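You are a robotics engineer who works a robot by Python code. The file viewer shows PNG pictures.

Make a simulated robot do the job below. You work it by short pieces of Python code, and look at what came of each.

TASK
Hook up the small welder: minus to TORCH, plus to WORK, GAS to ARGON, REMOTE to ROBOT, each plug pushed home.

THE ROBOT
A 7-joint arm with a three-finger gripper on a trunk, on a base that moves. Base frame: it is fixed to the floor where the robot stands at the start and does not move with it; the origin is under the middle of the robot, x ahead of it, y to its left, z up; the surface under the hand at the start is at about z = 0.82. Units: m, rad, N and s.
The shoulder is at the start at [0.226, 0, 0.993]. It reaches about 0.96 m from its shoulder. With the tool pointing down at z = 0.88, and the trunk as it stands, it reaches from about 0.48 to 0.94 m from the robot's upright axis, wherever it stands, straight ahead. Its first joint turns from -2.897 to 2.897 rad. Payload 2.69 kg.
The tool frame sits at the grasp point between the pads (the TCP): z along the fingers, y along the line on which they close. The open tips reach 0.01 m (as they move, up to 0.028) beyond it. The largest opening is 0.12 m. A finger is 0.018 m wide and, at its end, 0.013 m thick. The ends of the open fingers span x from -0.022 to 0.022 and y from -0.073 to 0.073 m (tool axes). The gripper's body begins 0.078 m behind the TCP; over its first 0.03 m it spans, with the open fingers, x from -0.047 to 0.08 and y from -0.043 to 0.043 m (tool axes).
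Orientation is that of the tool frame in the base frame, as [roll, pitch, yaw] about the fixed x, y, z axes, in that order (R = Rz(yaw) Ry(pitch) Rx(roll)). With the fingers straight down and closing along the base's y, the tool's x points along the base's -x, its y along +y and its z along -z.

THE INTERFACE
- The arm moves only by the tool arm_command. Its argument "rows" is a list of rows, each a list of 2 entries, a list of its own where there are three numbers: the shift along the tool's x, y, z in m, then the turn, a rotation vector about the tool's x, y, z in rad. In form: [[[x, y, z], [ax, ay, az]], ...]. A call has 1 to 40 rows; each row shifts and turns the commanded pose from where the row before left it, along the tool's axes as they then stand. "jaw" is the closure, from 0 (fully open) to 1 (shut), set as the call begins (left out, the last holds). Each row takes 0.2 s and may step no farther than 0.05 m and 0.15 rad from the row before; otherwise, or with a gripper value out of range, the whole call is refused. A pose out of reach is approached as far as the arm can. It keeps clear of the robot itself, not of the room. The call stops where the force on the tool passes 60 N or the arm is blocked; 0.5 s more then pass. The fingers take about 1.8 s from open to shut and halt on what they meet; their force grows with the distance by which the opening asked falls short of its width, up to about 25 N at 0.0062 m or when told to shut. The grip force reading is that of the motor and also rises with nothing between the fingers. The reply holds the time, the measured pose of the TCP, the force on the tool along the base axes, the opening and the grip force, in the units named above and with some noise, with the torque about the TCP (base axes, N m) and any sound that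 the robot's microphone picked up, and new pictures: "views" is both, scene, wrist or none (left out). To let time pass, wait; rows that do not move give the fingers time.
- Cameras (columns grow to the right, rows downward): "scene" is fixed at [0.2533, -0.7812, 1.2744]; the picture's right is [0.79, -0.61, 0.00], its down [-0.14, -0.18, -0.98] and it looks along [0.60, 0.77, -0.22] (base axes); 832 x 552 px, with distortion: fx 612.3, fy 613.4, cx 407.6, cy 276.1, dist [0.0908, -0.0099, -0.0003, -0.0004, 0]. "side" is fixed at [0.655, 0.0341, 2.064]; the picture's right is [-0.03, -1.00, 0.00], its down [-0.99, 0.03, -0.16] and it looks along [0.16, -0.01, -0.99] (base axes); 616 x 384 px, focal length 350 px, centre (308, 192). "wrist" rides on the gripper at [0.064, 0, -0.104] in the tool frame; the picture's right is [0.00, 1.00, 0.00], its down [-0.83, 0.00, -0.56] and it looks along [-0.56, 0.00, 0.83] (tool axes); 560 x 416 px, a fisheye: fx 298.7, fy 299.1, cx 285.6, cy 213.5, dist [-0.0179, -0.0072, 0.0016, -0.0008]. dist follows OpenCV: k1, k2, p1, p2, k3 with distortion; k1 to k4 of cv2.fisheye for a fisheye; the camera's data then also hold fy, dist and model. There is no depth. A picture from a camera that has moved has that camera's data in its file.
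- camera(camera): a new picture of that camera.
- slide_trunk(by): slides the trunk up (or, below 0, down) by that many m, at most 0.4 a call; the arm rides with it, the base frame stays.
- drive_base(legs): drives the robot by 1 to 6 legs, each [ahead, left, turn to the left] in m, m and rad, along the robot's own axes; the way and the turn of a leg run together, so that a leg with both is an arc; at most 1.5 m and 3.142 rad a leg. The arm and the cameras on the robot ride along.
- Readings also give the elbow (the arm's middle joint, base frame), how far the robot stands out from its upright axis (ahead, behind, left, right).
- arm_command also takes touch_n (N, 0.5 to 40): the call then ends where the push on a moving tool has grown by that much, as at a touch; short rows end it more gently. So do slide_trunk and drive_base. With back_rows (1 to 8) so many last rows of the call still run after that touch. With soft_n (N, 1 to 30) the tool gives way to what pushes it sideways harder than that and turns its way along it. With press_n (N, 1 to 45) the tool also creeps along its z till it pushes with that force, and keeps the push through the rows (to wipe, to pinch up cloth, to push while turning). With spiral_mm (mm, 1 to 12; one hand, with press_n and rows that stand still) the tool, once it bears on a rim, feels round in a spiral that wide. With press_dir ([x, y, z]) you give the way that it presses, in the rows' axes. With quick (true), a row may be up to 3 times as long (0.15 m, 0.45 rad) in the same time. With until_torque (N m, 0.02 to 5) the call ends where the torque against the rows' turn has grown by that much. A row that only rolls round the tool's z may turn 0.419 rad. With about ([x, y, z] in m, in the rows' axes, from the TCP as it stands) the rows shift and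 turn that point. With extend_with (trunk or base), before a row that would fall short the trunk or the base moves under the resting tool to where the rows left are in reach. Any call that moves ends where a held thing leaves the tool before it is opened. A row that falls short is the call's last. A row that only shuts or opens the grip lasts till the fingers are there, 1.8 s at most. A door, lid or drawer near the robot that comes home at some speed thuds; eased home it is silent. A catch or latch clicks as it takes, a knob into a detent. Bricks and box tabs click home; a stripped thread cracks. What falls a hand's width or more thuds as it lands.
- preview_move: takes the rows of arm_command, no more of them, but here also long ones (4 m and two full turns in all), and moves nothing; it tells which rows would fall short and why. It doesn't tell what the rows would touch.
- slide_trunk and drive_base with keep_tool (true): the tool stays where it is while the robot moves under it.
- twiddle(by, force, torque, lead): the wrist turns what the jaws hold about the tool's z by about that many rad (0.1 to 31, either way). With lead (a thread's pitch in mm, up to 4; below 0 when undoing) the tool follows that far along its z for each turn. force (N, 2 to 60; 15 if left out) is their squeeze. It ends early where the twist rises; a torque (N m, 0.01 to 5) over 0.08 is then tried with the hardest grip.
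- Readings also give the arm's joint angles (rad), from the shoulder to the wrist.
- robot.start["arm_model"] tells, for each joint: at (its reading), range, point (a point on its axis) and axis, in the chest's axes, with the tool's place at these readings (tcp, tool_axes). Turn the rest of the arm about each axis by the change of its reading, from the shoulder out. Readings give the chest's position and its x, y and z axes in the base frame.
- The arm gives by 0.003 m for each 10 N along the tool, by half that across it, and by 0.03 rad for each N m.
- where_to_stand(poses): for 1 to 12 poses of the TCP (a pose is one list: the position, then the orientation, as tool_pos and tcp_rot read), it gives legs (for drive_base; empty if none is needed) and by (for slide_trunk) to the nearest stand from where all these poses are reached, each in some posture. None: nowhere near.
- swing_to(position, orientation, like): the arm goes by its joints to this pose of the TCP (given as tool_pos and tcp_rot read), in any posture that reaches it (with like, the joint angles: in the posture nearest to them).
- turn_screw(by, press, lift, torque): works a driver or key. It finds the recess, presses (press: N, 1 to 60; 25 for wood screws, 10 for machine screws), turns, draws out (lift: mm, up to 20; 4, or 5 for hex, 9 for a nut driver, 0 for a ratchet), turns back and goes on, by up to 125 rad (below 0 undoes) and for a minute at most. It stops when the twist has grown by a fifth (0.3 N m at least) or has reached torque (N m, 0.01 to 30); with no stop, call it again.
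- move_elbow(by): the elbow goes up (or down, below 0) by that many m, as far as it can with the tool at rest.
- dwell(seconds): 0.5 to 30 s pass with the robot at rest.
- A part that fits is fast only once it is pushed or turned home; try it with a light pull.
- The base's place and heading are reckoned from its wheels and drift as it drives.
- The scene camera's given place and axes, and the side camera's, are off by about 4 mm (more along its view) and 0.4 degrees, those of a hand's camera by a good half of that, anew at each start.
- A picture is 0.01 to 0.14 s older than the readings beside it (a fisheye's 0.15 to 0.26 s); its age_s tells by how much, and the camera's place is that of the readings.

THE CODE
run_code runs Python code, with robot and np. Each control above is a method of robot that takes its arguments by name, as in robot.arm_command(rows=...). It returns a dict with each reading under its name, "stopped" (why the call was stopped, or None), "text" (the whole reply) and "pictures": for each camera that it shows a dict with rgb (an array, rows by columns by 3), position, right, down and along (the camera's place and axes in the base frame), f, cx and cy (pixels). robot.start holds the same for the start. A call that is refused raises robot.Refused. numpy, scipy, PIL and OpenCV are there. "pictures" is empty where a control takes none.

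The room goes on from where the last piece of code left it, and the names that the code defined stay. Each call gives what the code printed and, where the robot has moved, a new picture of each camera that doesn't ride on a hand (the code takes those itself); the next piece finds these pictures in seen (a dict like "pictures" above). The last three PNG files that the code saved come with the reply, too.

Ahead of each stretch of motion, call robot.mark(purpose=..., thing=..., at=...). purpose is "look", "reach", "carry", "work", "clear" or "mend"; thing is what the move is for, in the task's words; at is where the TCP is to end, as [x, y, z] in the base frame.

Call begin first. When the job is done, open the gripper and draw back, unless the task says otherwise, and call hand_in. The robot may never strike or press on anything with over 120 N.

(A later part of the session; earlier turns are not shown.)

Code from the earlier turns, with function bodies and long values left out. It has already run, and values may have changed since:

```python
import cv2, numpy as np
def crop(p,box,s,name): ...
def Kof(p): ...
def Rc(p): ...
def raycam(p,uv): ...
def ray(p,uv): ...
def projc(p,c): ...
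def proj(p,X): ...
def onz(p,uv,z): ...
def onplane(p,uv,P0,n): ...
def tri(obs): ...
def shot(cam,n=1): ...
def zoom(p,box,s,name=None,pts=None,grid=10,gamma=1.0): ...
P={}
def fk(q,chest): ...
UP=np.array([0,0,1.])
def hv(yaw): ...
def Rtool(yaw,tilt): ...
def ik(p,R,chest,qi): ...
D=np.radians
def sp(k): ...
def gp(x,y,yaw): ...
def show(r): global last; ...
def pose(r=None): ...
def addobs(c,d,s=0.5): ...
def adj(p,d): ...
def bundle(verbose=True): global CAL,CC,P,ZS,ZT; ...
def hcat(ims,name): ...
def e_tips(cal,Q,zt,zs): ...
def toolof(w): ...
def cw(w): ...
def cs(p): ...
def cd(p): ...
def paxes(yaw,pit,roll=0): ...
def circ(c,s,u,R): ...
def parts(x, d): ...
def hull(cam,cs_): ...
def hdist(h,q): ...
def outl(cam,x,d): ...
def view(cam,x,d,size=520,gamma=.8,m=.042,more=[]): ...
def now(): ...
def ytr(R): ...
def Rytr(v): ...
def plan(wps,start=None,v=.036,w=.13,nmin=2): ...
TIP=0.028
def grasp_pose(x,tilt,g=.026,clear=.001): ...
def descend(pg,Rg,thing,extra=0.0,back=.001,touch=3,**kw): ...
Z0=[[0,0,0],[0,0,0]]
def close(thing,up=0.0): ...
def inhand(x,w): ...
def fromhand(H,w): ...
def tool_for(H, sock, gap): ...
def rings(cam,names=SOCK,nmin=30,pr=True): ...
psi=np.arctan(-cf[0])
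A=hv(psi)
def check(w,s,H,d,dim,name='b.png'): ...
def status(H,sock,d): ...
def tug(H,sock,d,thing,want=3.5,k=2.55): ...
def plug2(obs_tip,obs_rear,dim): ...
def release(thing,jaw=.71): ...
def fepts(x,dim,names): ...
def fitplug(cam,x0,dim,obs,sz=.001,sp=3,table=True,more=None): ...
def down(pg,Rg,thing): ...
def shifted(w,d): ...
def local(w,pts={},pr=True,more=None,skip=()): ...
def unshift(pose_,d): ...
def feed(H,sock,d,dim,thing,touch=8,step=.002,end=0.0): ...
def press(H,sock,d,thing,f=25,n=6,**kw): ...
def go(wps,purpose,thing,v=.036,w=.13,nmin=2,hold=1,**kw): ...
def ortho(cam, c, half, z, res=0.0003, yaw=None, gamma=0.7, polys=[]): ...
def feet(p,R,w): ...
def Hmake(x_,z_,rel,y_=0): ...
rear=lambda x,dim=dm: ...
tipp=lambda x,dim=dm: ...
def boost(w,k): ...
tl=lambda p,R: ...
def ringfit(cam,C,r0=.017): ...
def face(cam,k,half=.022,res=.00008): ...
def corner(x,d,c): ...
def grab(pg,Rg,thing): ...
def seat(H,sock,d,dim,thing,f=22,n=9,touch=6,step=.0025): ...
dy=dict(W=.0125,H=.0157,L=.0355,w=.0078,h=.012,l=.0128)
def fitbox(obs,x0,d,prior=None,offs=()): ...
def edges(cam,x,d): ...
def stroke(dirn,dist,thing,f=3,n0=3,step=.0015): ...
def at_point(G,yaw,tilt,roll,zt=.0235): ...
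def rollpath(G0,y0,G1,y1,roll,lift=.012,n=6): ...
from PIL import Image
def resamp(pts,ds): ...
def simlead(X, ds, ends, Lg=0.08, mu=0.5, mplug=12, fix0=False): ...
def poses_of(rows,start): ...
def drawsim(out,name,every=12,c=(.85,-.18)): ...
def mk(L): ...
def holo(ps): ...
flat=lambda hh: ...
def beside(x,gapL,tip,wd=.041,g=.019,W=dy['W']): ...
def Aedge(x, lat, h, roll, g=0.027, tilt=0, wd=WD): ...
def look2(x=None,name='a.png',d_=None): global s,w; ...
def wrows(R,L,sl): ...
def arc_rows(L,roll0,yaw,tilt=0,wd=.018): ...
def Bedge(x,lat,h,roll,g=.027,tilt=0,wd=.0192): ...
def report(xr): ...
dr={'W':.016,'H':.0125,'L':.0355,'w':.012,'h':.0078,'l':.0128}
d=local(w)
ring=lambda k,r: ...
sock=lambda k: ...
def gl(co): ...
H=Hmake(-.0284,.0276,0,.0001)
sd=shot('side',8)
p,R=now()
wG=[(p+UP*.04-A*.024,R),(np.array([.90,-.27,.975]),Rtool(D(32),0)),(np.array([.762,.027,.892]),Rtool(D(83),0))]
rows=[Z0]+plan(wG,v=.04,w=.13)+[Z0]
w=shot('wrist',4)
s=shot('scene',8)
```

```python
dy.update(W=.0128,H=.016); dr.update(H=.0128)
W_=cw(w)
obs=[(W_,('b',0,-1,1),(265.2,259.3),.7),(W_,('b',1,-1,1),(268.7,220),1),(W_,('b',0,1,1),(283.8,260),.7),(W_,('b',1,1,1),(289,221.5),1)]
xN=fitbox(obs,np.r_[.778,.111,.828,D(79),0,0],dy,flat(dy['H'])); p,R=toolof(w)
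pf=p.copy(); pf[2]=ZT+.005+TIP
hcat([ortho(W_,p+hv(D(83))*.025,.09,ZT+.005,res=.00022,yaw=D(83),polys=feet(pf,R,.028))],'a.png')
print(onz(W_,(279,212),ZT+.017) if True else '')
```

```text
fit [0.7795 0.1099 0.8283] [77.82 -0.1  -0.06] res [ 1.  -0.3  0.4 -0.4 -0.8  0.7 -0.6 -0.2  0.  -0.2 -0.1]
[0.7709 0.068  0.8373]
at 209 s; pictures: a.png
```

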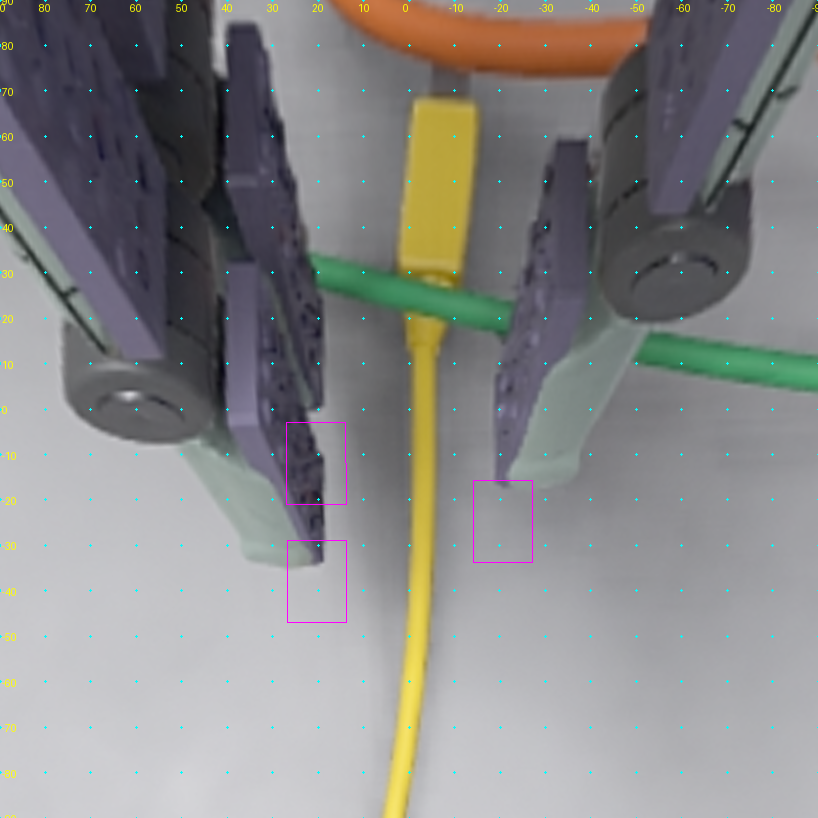

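```python
pg=p+hv(D(83))*.006-hv(D(173))*.003; pg[2]=ZT+TIP+.0008; Rg=Rtool(D(82),0)
r=grab(pg,Rg,'yellow lead behind the plug for REMOTE')
if .003<r['gripper_width']<.0055:
    p,R=now()
    go([(p-hv(D(82))*.04+UP*.002,Rtool(D(78),0)),(p+np.array([0,-.085,.003]),Rtool(D(68),0))],'carry','yellow plug for REMOTE, out from under the green hose',v=.014,w=.06)
w=shot('wrist',3); Image.fromarray(w['rgb']).resize((1120,832),Image.LANCZOS).save('w.png')
```

```text
time_s: 211.5 | tool_pos: [0.7653, 0.0318, 0.8487] | tcp_rot: [3.137, 0.0, -1.714] | ft_force: [0.3, 0.5, 0.0] | moment: [-0.01, -0.06, -0.01] | gripper_width: 0.0283 | grasp_force: 0.1 | joint angles: [-1.707, 1.702, 1.379, 2.203, -1.792, -1.655, -1.946] | elbow: [0.4399, 0.1808, 1.0484] | joints allow a turn about the tool's z of: [4.887, -1.047] | robot x, y, heading: [0.2268, -0.1773, -0.0] | chest position: [0.3526, -0.1767, 0.9947] | stopped in row 6: the force on the tool changed by as much as was asked; the commanded pose now lies on the row's line, as far along as the tool got
now [0.765  0.0323 0.849 ] [81.76 -0.06  0.37] err mm [-0.5 -1.  -0. ]
time_s: 213.3 | tool_pos: [0.7653, 0.0318, 0.8486] | tcp_rot: [3.137, 0.0, -1.714] | ft_force: [-0.1, -0.4, 0.1] | mean force: [-0.15, -0.14, 0.1] | moment: [0.03, -0.04, -0.01] | gripper_width: 0.0042 | grasp_force: 24.9 | joint angles: [-1.707, 1.702, 1.379, 2.203, -1.792, -1.655, -1.946] | elbow: [0.4399, 0.1808, 1.0484] | joints allow a turn about the tool's z of: [4.887, -1.047] | robot x, y, heading: [0.2268, -0.1773, -0.0] | chest position: [0.3527, -0.1767, 0.9948]
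time_s: 215.5 | tool_pos: [0.7636, -0.0513, 0.8521] | tcp_rot: [-3.14, 0.001, -1.954] | ft_force: [-0.8, 0.1, -0.1] | moment: [-0.02, -0.02, 0.0] | gripper_width: 0.0042 | grasp_force: 24.7 | joint angles: [-1.569, 1.714, 1.34, 2.328, -1.834, -1.637, -1.974] | elbow: [0.4894, 0.1767, 1.0551] | joints allow a turn about the tool's z of: [5.061, -1.047] | robot x, y, heading: [0.2268, -0.1774, -0.0] | chest position: [0.3526, -0.1767, 0.9949]
10 rows; now [ 0.7649 -0.0538  0.852 ] [68.16 -0.03 -0.06] err mm [-0.1 -1.1  0. ] deg [ 0.16 -0.03 -0.06]
at 216 s; pictures: scene, side, w.png
```

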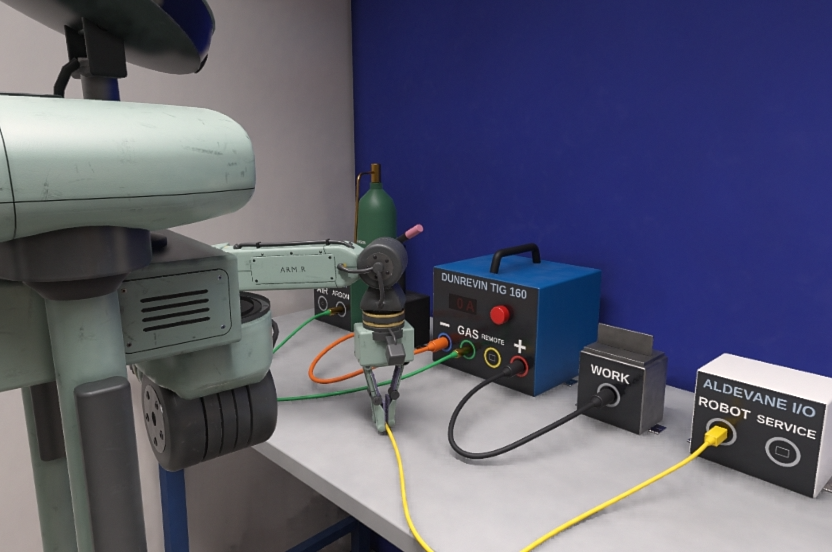

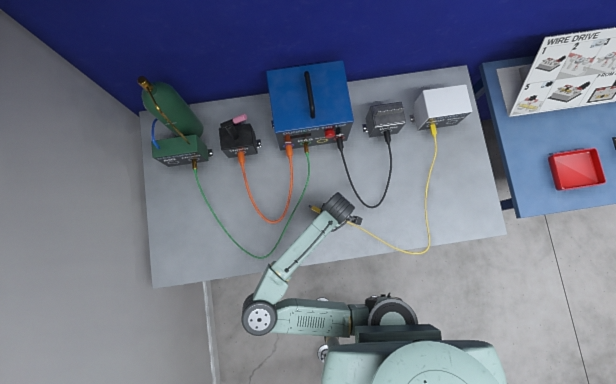

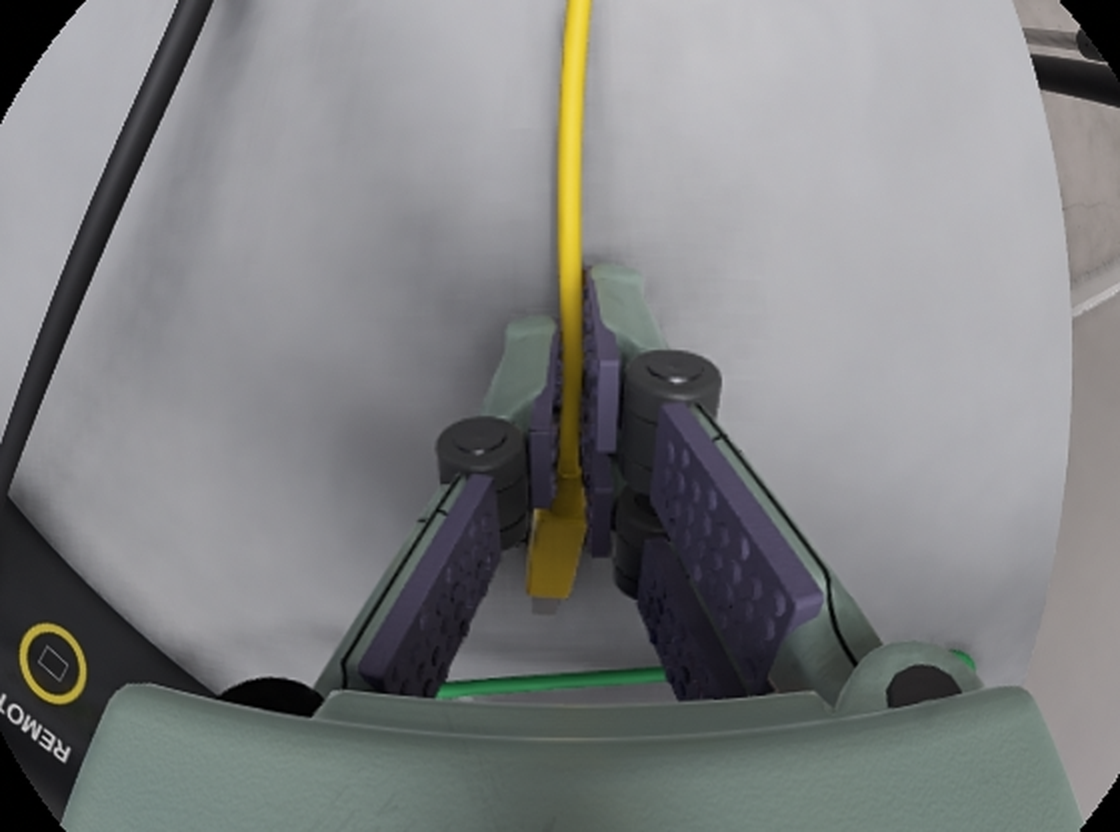

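```python
go(mk([((.778,-.056,.856),48,3,0),((.812,-.058,.862),20,2,0)]),'carry','yellow plug for REMOTE',v=.02,w=.13,hold=2)
w=shot('wrist',3); s=shot('scene',6); p,R=now(); u=proj(cs(s),p+A*.06-UP*.025).astype(int)
Image.fromarray(w['rgb']).resize((1120,832),Image.LANCZOS).save('w.png')
hcat([zoom(w,(245,225,310,325),7,None,gamma=.8,grid=5),zoom(s,(u[0]-30,u[1]-20,u[0]+30,u[1]+20),17,None,gamma=1.,grid=5)],'a.png')
```

```text
time_s: 218.0 | tool_pos: [0.8112, -0.0564, 0.8856] | tcp_rot: [-3.137, 0.036, -2.789] | ft_force: [-0.5, 0.6, -0.2] | mean force: [0.39, 0.13, -0.32] | moment: [0.01, 0.01, 0.0] | gripper_width: 0.0042 | grasp_force: 25.1 | joint angles: [-1.452, 1.738, 1.292, 2.196, -1.841, -1.677, -1.133] | elbow: [0.5316, 0.1694, 1.0643] | joints allow a turn about the tool's z of: [4.189, -1.745] | robot x, y, heading: [0.2268, -0.1773, -0.0] | chest position: [0.3526, -0.1767, 0.9953]
11 rows; now [ 0.8115 -0.0576  0.8859] [20.22  2.14 -0.35] err mm [0.3 0.6 0.5] deg [ 0.22  0.14 -0.35]
at 218 s; pictures: scene, side, w.png, a.png
```

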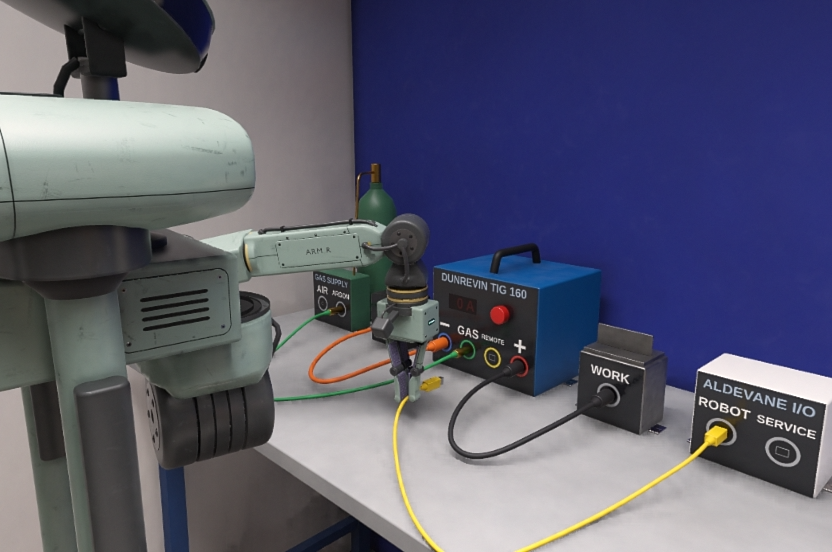

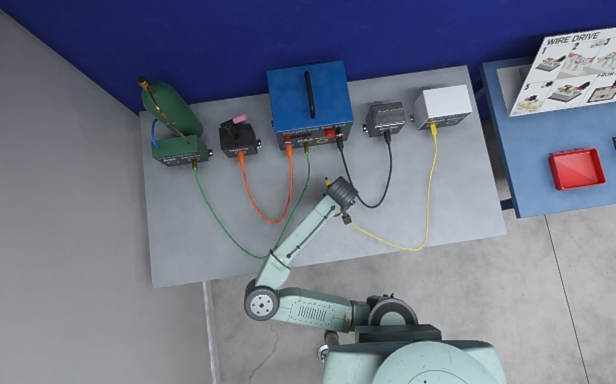

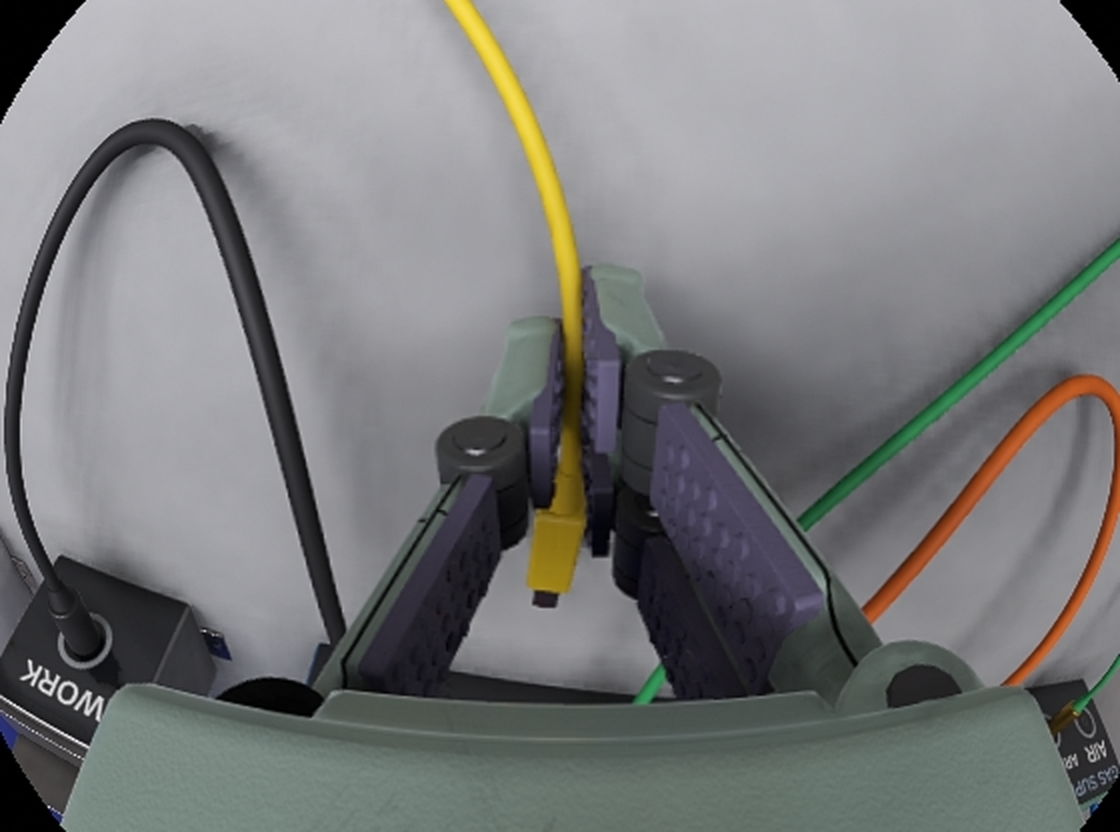

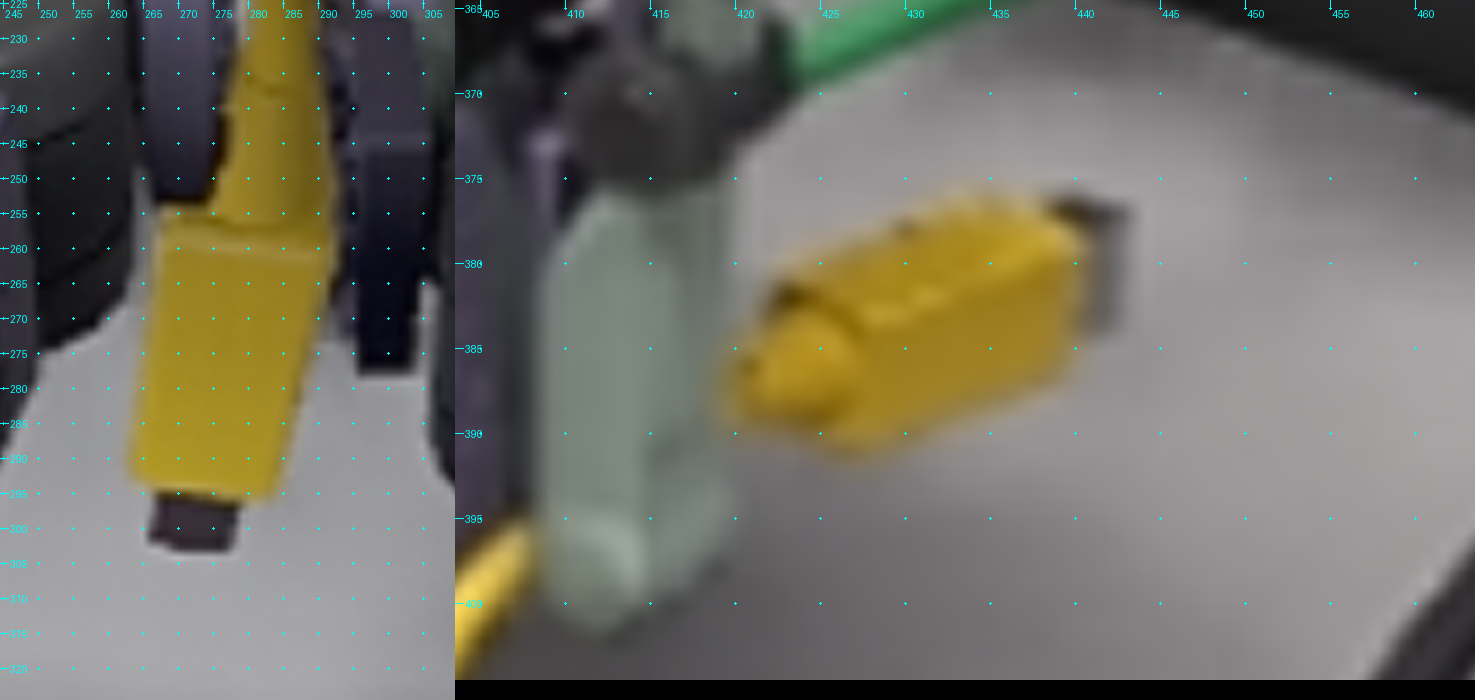

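```python
pg,Rg=at_point((.812,-.072,ZT+.0015+.0045),D(28),0,0)
rows=plan([(pg,Rg)],v=.016); robot.mark(purpose='carry',thing='yellow plug for REMOTE',at=pg.tolist())
show(robot.arm_command(rows=rows,touch_n=4))
robot.mark(purpose='clear',thing='yellow plug for REMOTE',at=pg.tolist())
show(robot.arm_command(rows=[Z0],jaw=1-.0194/.12))
p,R=now(); TN='yellow plug for REMOTE, rolled onto its wide side'
G=p+R[:,2]*.0235
go([at_point(G+UP*.013,D(28),0,D(-5)),at_point(G+UP*.023+hv(D(28))*.03,D(28),0,D(-16))],'reach',TN,v=.02,w=.11,hold=2)
w=shot('wrist',4); s=shot('scene',6); p,R=now(); u=proj(cs(s),p+A*.03-UP*.04).astype(int)
hcat([zoom(w,(235,150,345,280),7,None,gamma=.8,grid=5),zoom(s,(u[0]-35,u[1]-30,u[0]+35,u[1]+25),15,None,gamma=1.,grid=5)],'a.png')
```

```text
time_s: 220.0 | tool_pos: [0.8121, -0.0714, 0.8507] | tcp_rot: [3.131, -0.001, -2.66] | ft_force: [-0.2, 0.4, -0.2] | moment: [0.01, 0.0, -0.01] | gripper_width: 0.0042 | grasp_force: 24.9 | joint angles: [-1.408, 1.717, 1.382, 2.211, -1.798, -1.642, -1.307] | elbow: [0.5444, 0.1657, 1.055] | joints allow a turn about the tool's z of: [4.363, -1.745] | robot x, y, heading: [0.2268, -0.1773, -0.0] | chest position: [0.3526, -0.1767, 0.9953]
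time_s: 221.2 | tool_pos: [0.8122, -0.0714, 0.8507] | tcp_rot: [3.136, -0.008, -2.659] | ft_force: [-0.5, 0.6, 0.4] | mean force: [0.12, 0.01, -0.2] | moment: [-0.01, 0.02, -0.01] | gripper_width: 0.0189 | grasp_force: 0.0 | joint angles: [-1.408, 1.716, 1.382, 2.206, -1.805, -1.644, -1.302] | elbow: [0.5436, 0.1674, 1.0537] | joints allow a turn about the tool's z of: [4.363, -1.745] | robot x, y, heading: [0.2268, -0.1773, -0.0] | chest position: [0.3527, -0.1767, 0.9953]
time_s: 222.7 | tool_pos: [0.8348, -0.0515, 0.8732] | tcp_rot: [-2.861, 0.003, -2.653] | ft_force: [-0.4, 0.7, 0.4] | mean force: [-0.27, 0.67, 0.72] | moment: [0.02, -0.02, -0.01] | gripper_width: 0.0189 | grasp_force: 0.1 | joint angles: [-1.534, 1.581, 1.286, 2.133, -1.855, -1.552, -1.121] | elbow: [0.4982, 0.1786, 1.0105] | joints allow a turn about the tool's z of: [4.189, -1.92] | robot x, y, heading: [0.2268, -0.1774, -0.0] | chest position: [0.3527, -0.1768, 0.9952]
7 rows; now [ 0.8353 -0.0526  0.8727] [ 27.87   0.29 -16.12] err mm [ 0.7 -0.5  0.2] deg [-0.13  0.29 -0.12]
at 223 s; pictures: scene, side, a.png
```

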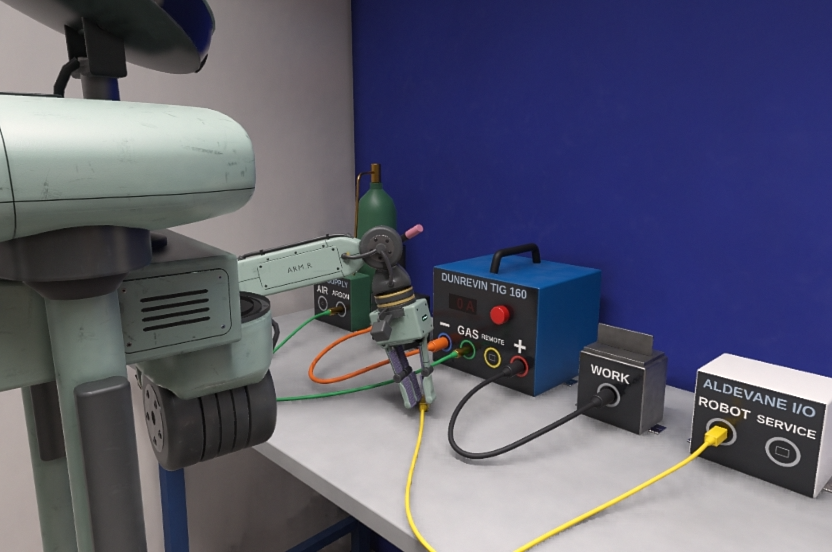

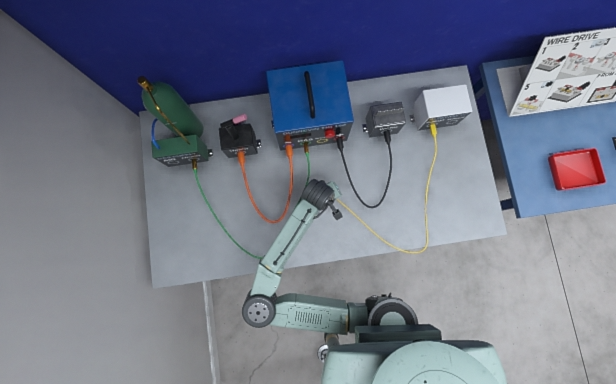

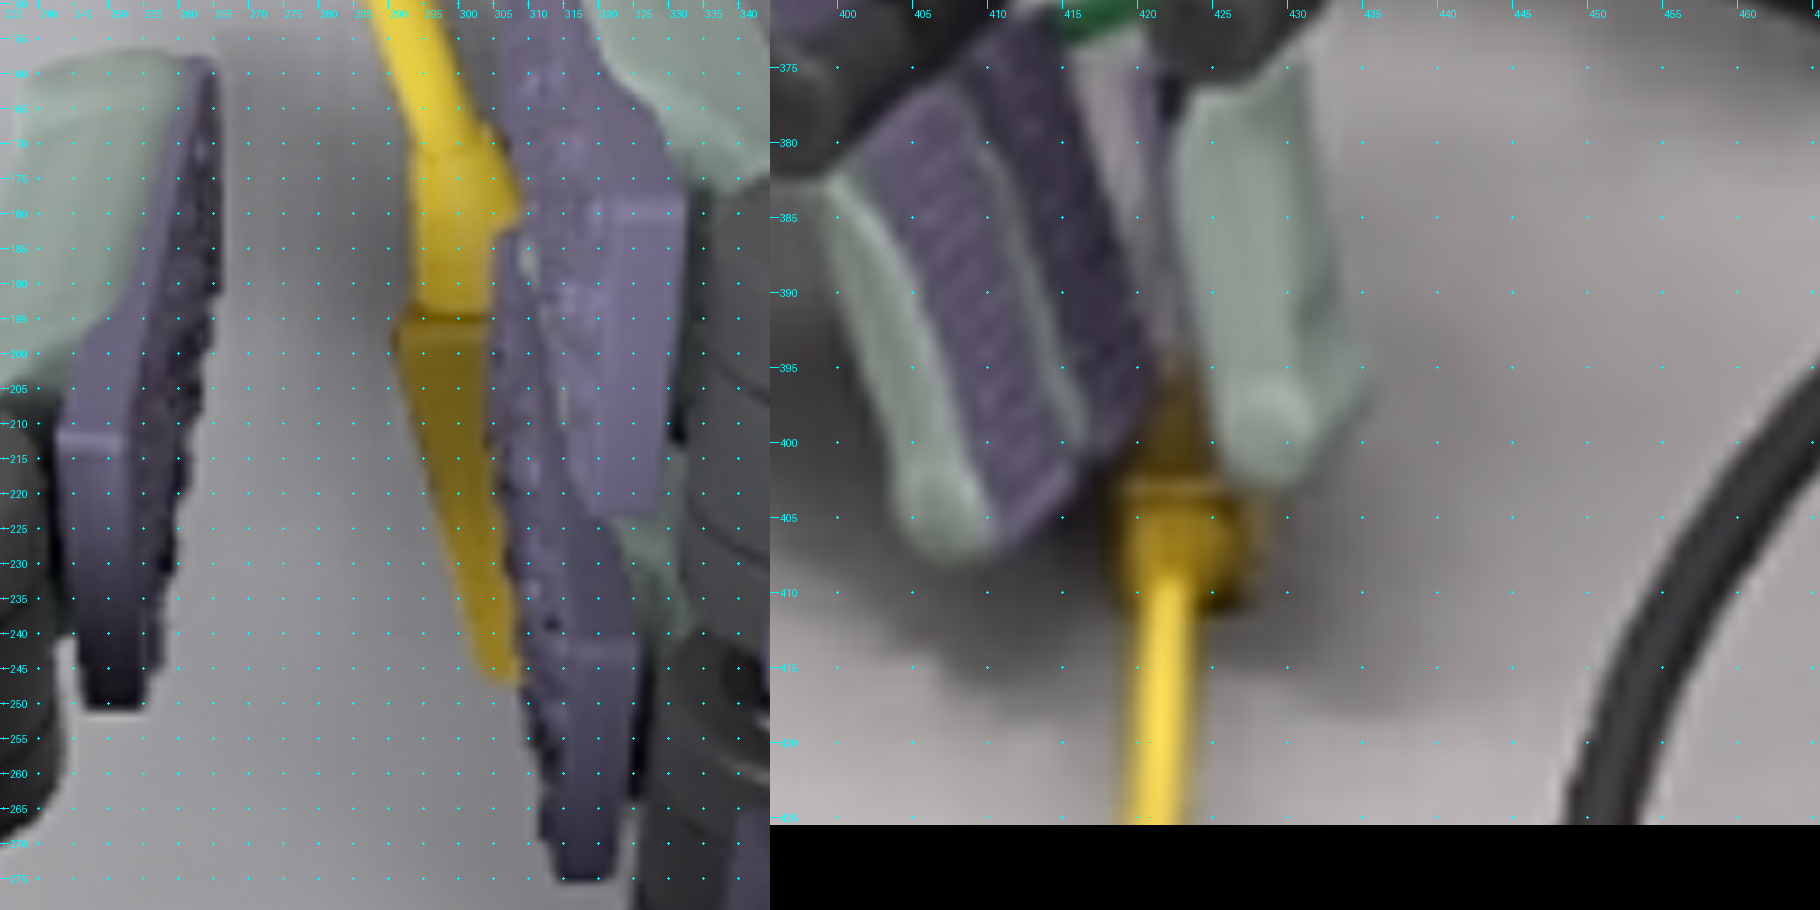

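```python
W_=cw(w); S_=cs(s)
obs=[(W_,('b',0,-1,1),(302.7,247.2),.7),(W_,('b',1,-1,1),(290.2,199),.7),(S_,('b',1,1,1),(418.7,403),2),(S_,('b',1,-1,-1),(427,411.3),2)]
xN=fitbox(obs,np.r_[.875,-.025,.828,D(42),0,0],dy,flat(dy['H'])); sl=hv(xN[3]+np.pi/2)
p,R=now(); p1,R1=Bedge(xN,-.0022,.020,D(-25),g=.029,wd=.0189); pm=(p+p1)/2+UP*.003
go([(pm,Rytr((ytr(R)+ytr(R1))/2)),(p1,R1)],'reach',TN,v=.012,w=.09,hold=2)
look2()
```

```text
fit [ 0.8777 -0.0227  0.8274] [41.45 -0.28  0.02] res [ 0.   2.1 -0.  -1.6  0.6 -0.8  0.1 -0.2 -0.9 -0.5  0. ]
time_s: 224.2 | tool_pos: [0.8442, -0.0269, 0.8617] | tcp_rot: [-2.705, -0.003, -2.414] | ft_force: [-0.1, 0.3, -0.2] | mean force: [0.12, 0.55, 0.22] | moment: [0.05, 0.01, 0.0] | gripper_width: 0.0189 | grasp_force: 0.1 | joint angles: [-1.648, 1.478, 1.297, 2.149, -1.791, -1.44, -1.239] | elbow: [0.4594, 0.1794, 0.9715] | joints allow a turn about the tool's z of: [4.189, -1.92] | robot x, y, heading: [0.2268, -0.1773, -0.0] | chest position: [0.3527, -0.1768, 0.9952]
7 rows; now [ 0.8437 -0.0283  0.8615] [ 41.77  -0.22 -25.01] err mm [-0.1 -0.1 -0.1] deg [ 0.33 -0.22 -0.01]
at 224 s; pictures: scene, side, a.png
```

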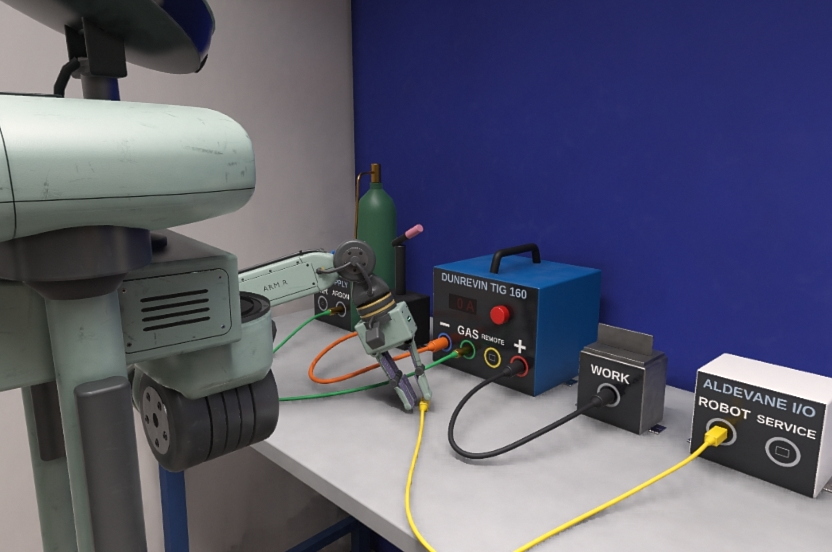

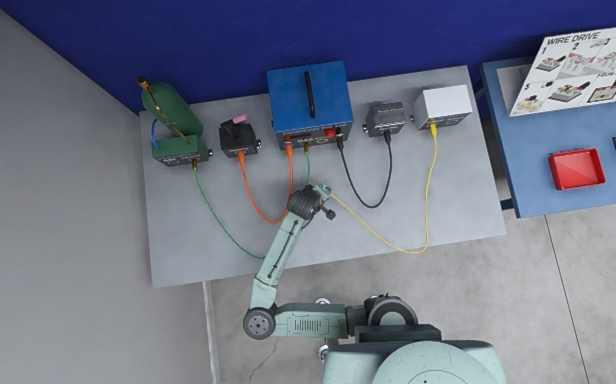

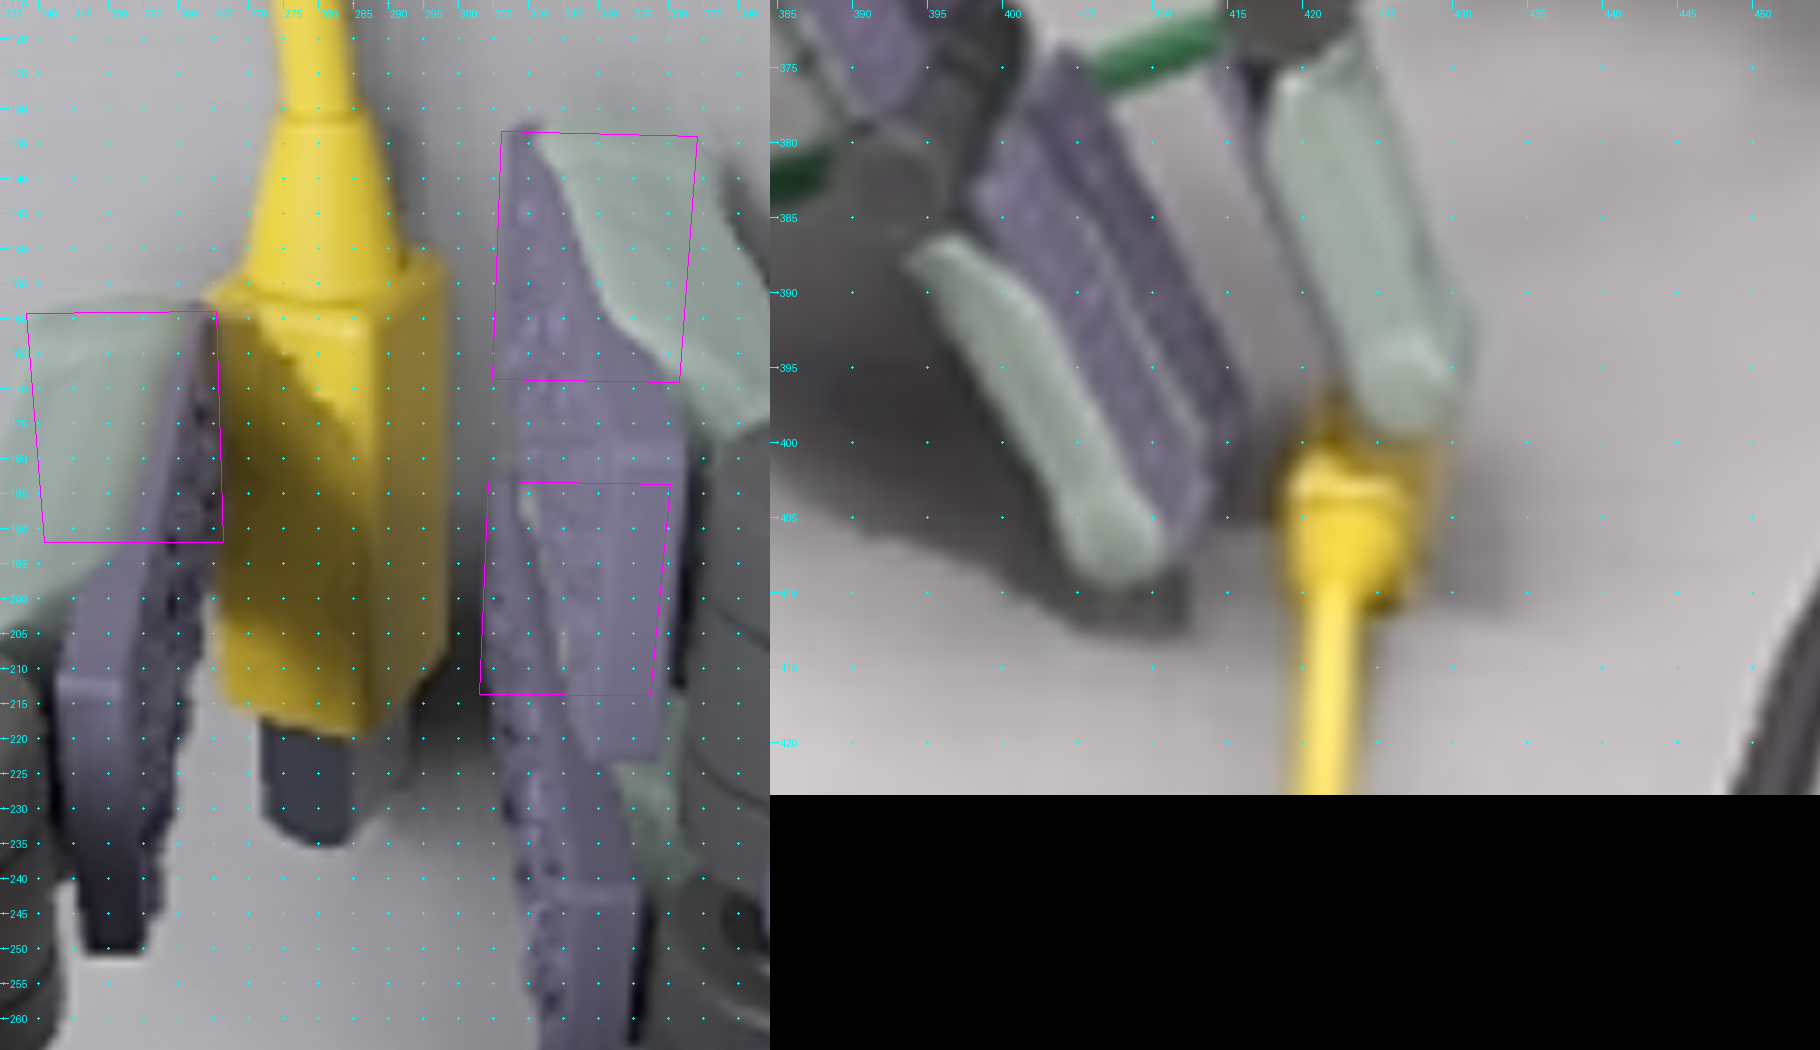

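```python
p,R=now(); xN[3]=ytr(R)[0]-D(.5); sl=hv(xN[3]+np.pi/2); z0=last['tool_pos'][2]
robot.mark(purpose='work',thing=TN,at=(p-UP*.007-sl*.012).tolist())
rows=wrows(R,[(1.4,-2.0)]+[(0,-.8)]*7,sl); rows[0][1]=(R.T@UP*D(-.5)).tolist()
r=show(robot.arm_command(rows=rows,touch_n=2.5,about=[0,-.0095,TIP])); print('dz',r['tool_pos'][2]-z0)
look2()
```

```text
time_s: 225.8 | tool_pos: [0.8423, -0.0247, 0.8576] | tcp_rot: [-2.705, -0.004, -2.423] | ft_force: [-0.6, -0.3, -0.4] | moment: [0.01, -0.02, -0.01] | gripper_width: 0.0194 | grasp_force: 0.0 | joint angles: [-1.651, 1.47, 1.304, 2.15, -1.785, -1.44, -1.225] | elbow: [0.4584, 0.1823, 0.969] | joints allow a turn about the tool's z of: [4.189, -1.92] | robot x, y, heading: [0.2268, -0.1773, -0.0] | chest position: [0.3527, -0.1767, 0.9952] | stopped in row 5: the force on the tool changed by as much as was asked; the commanded pose now lies on the row's line, as far along as the tool got
dz -0.0040999999999999925
at 226 s; pictures: scene, side, a.png
```

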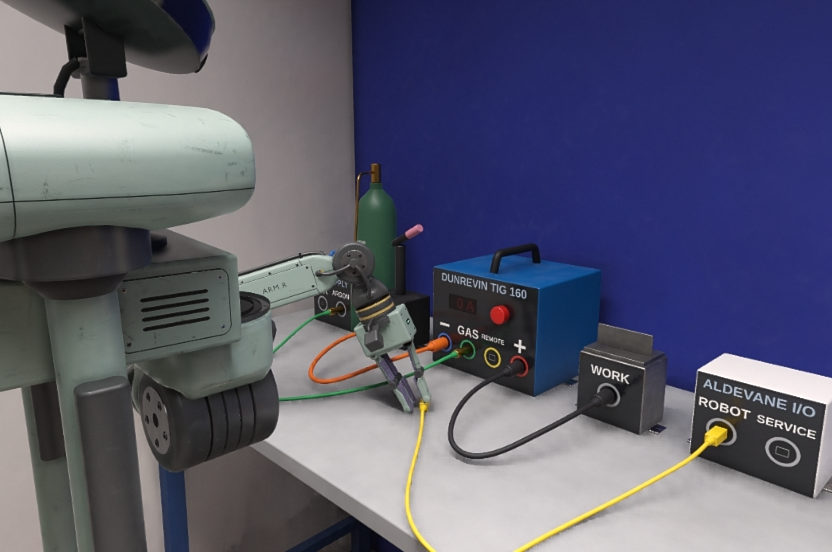

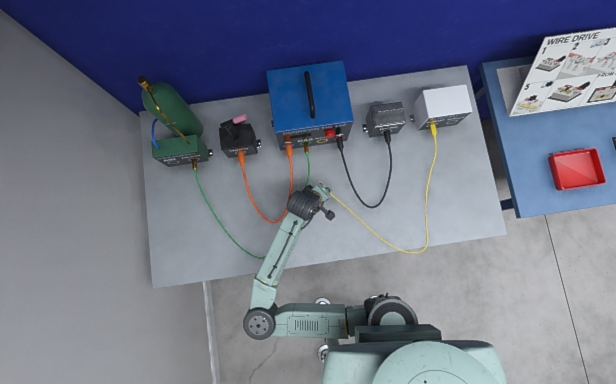

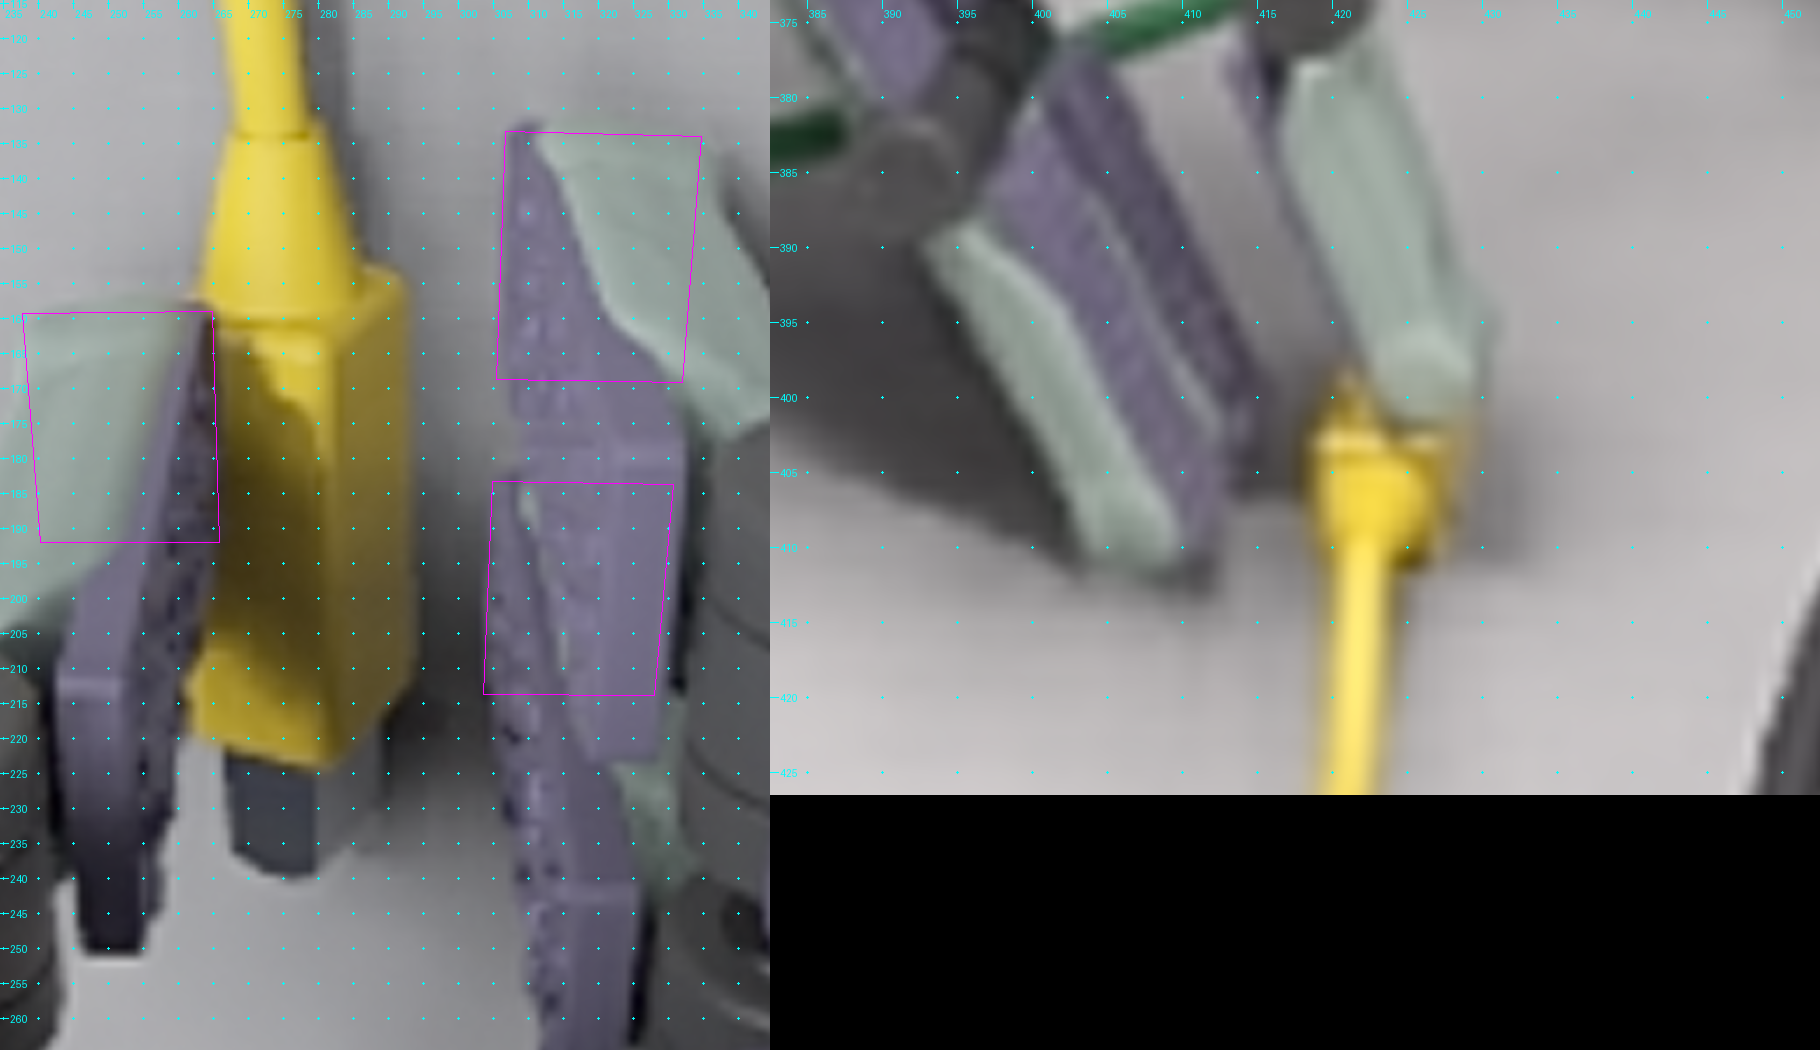

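```python
L=[(0,-1.4,-25.1),(-.6,-1.4,-25.1),(-3,-1.3,-25.1),(-5.4,-1.3,-25.1),(-7.6,-1.6,-25.1),(-9.6,-2.2,-25.1),(-11.1,-2.9,-24.3),(-12.6,-3.95,-22.7)]
show(robot.arm_command(rows=arc_rows(L,-25.1,xN[3],wd=-.0194)+[Z0]*2))
look2()
```

```text
time_s: 227.9 | tool_pos: [0.8515, -0.0359, 0.8561] | tcp_rot: [-2.74, 0.003, -2.42] | ft_force: [1.1, -1.2, 4.9] | mean force: [1.55, -1.69, 5.43] | moment: [-0.16, -0.1, 0.04] | gripper_width: 0.0198 | grasp_force: 1.8 | joint angles: [-1.6, 1.494, 1.312, 2.143, -1.765, -1.445, -1.271] | elbow: [0.475, 0.1803, 0.9756] | joints allow a turn about the tool's z of: [4.189, -1.745] | robot x, y, heading: [0.2268, -0.1774, -0.0] | chest position: [0.3525, -0.1768, 0.9952]
at 228 s; pictures: scene, side, a.png
```

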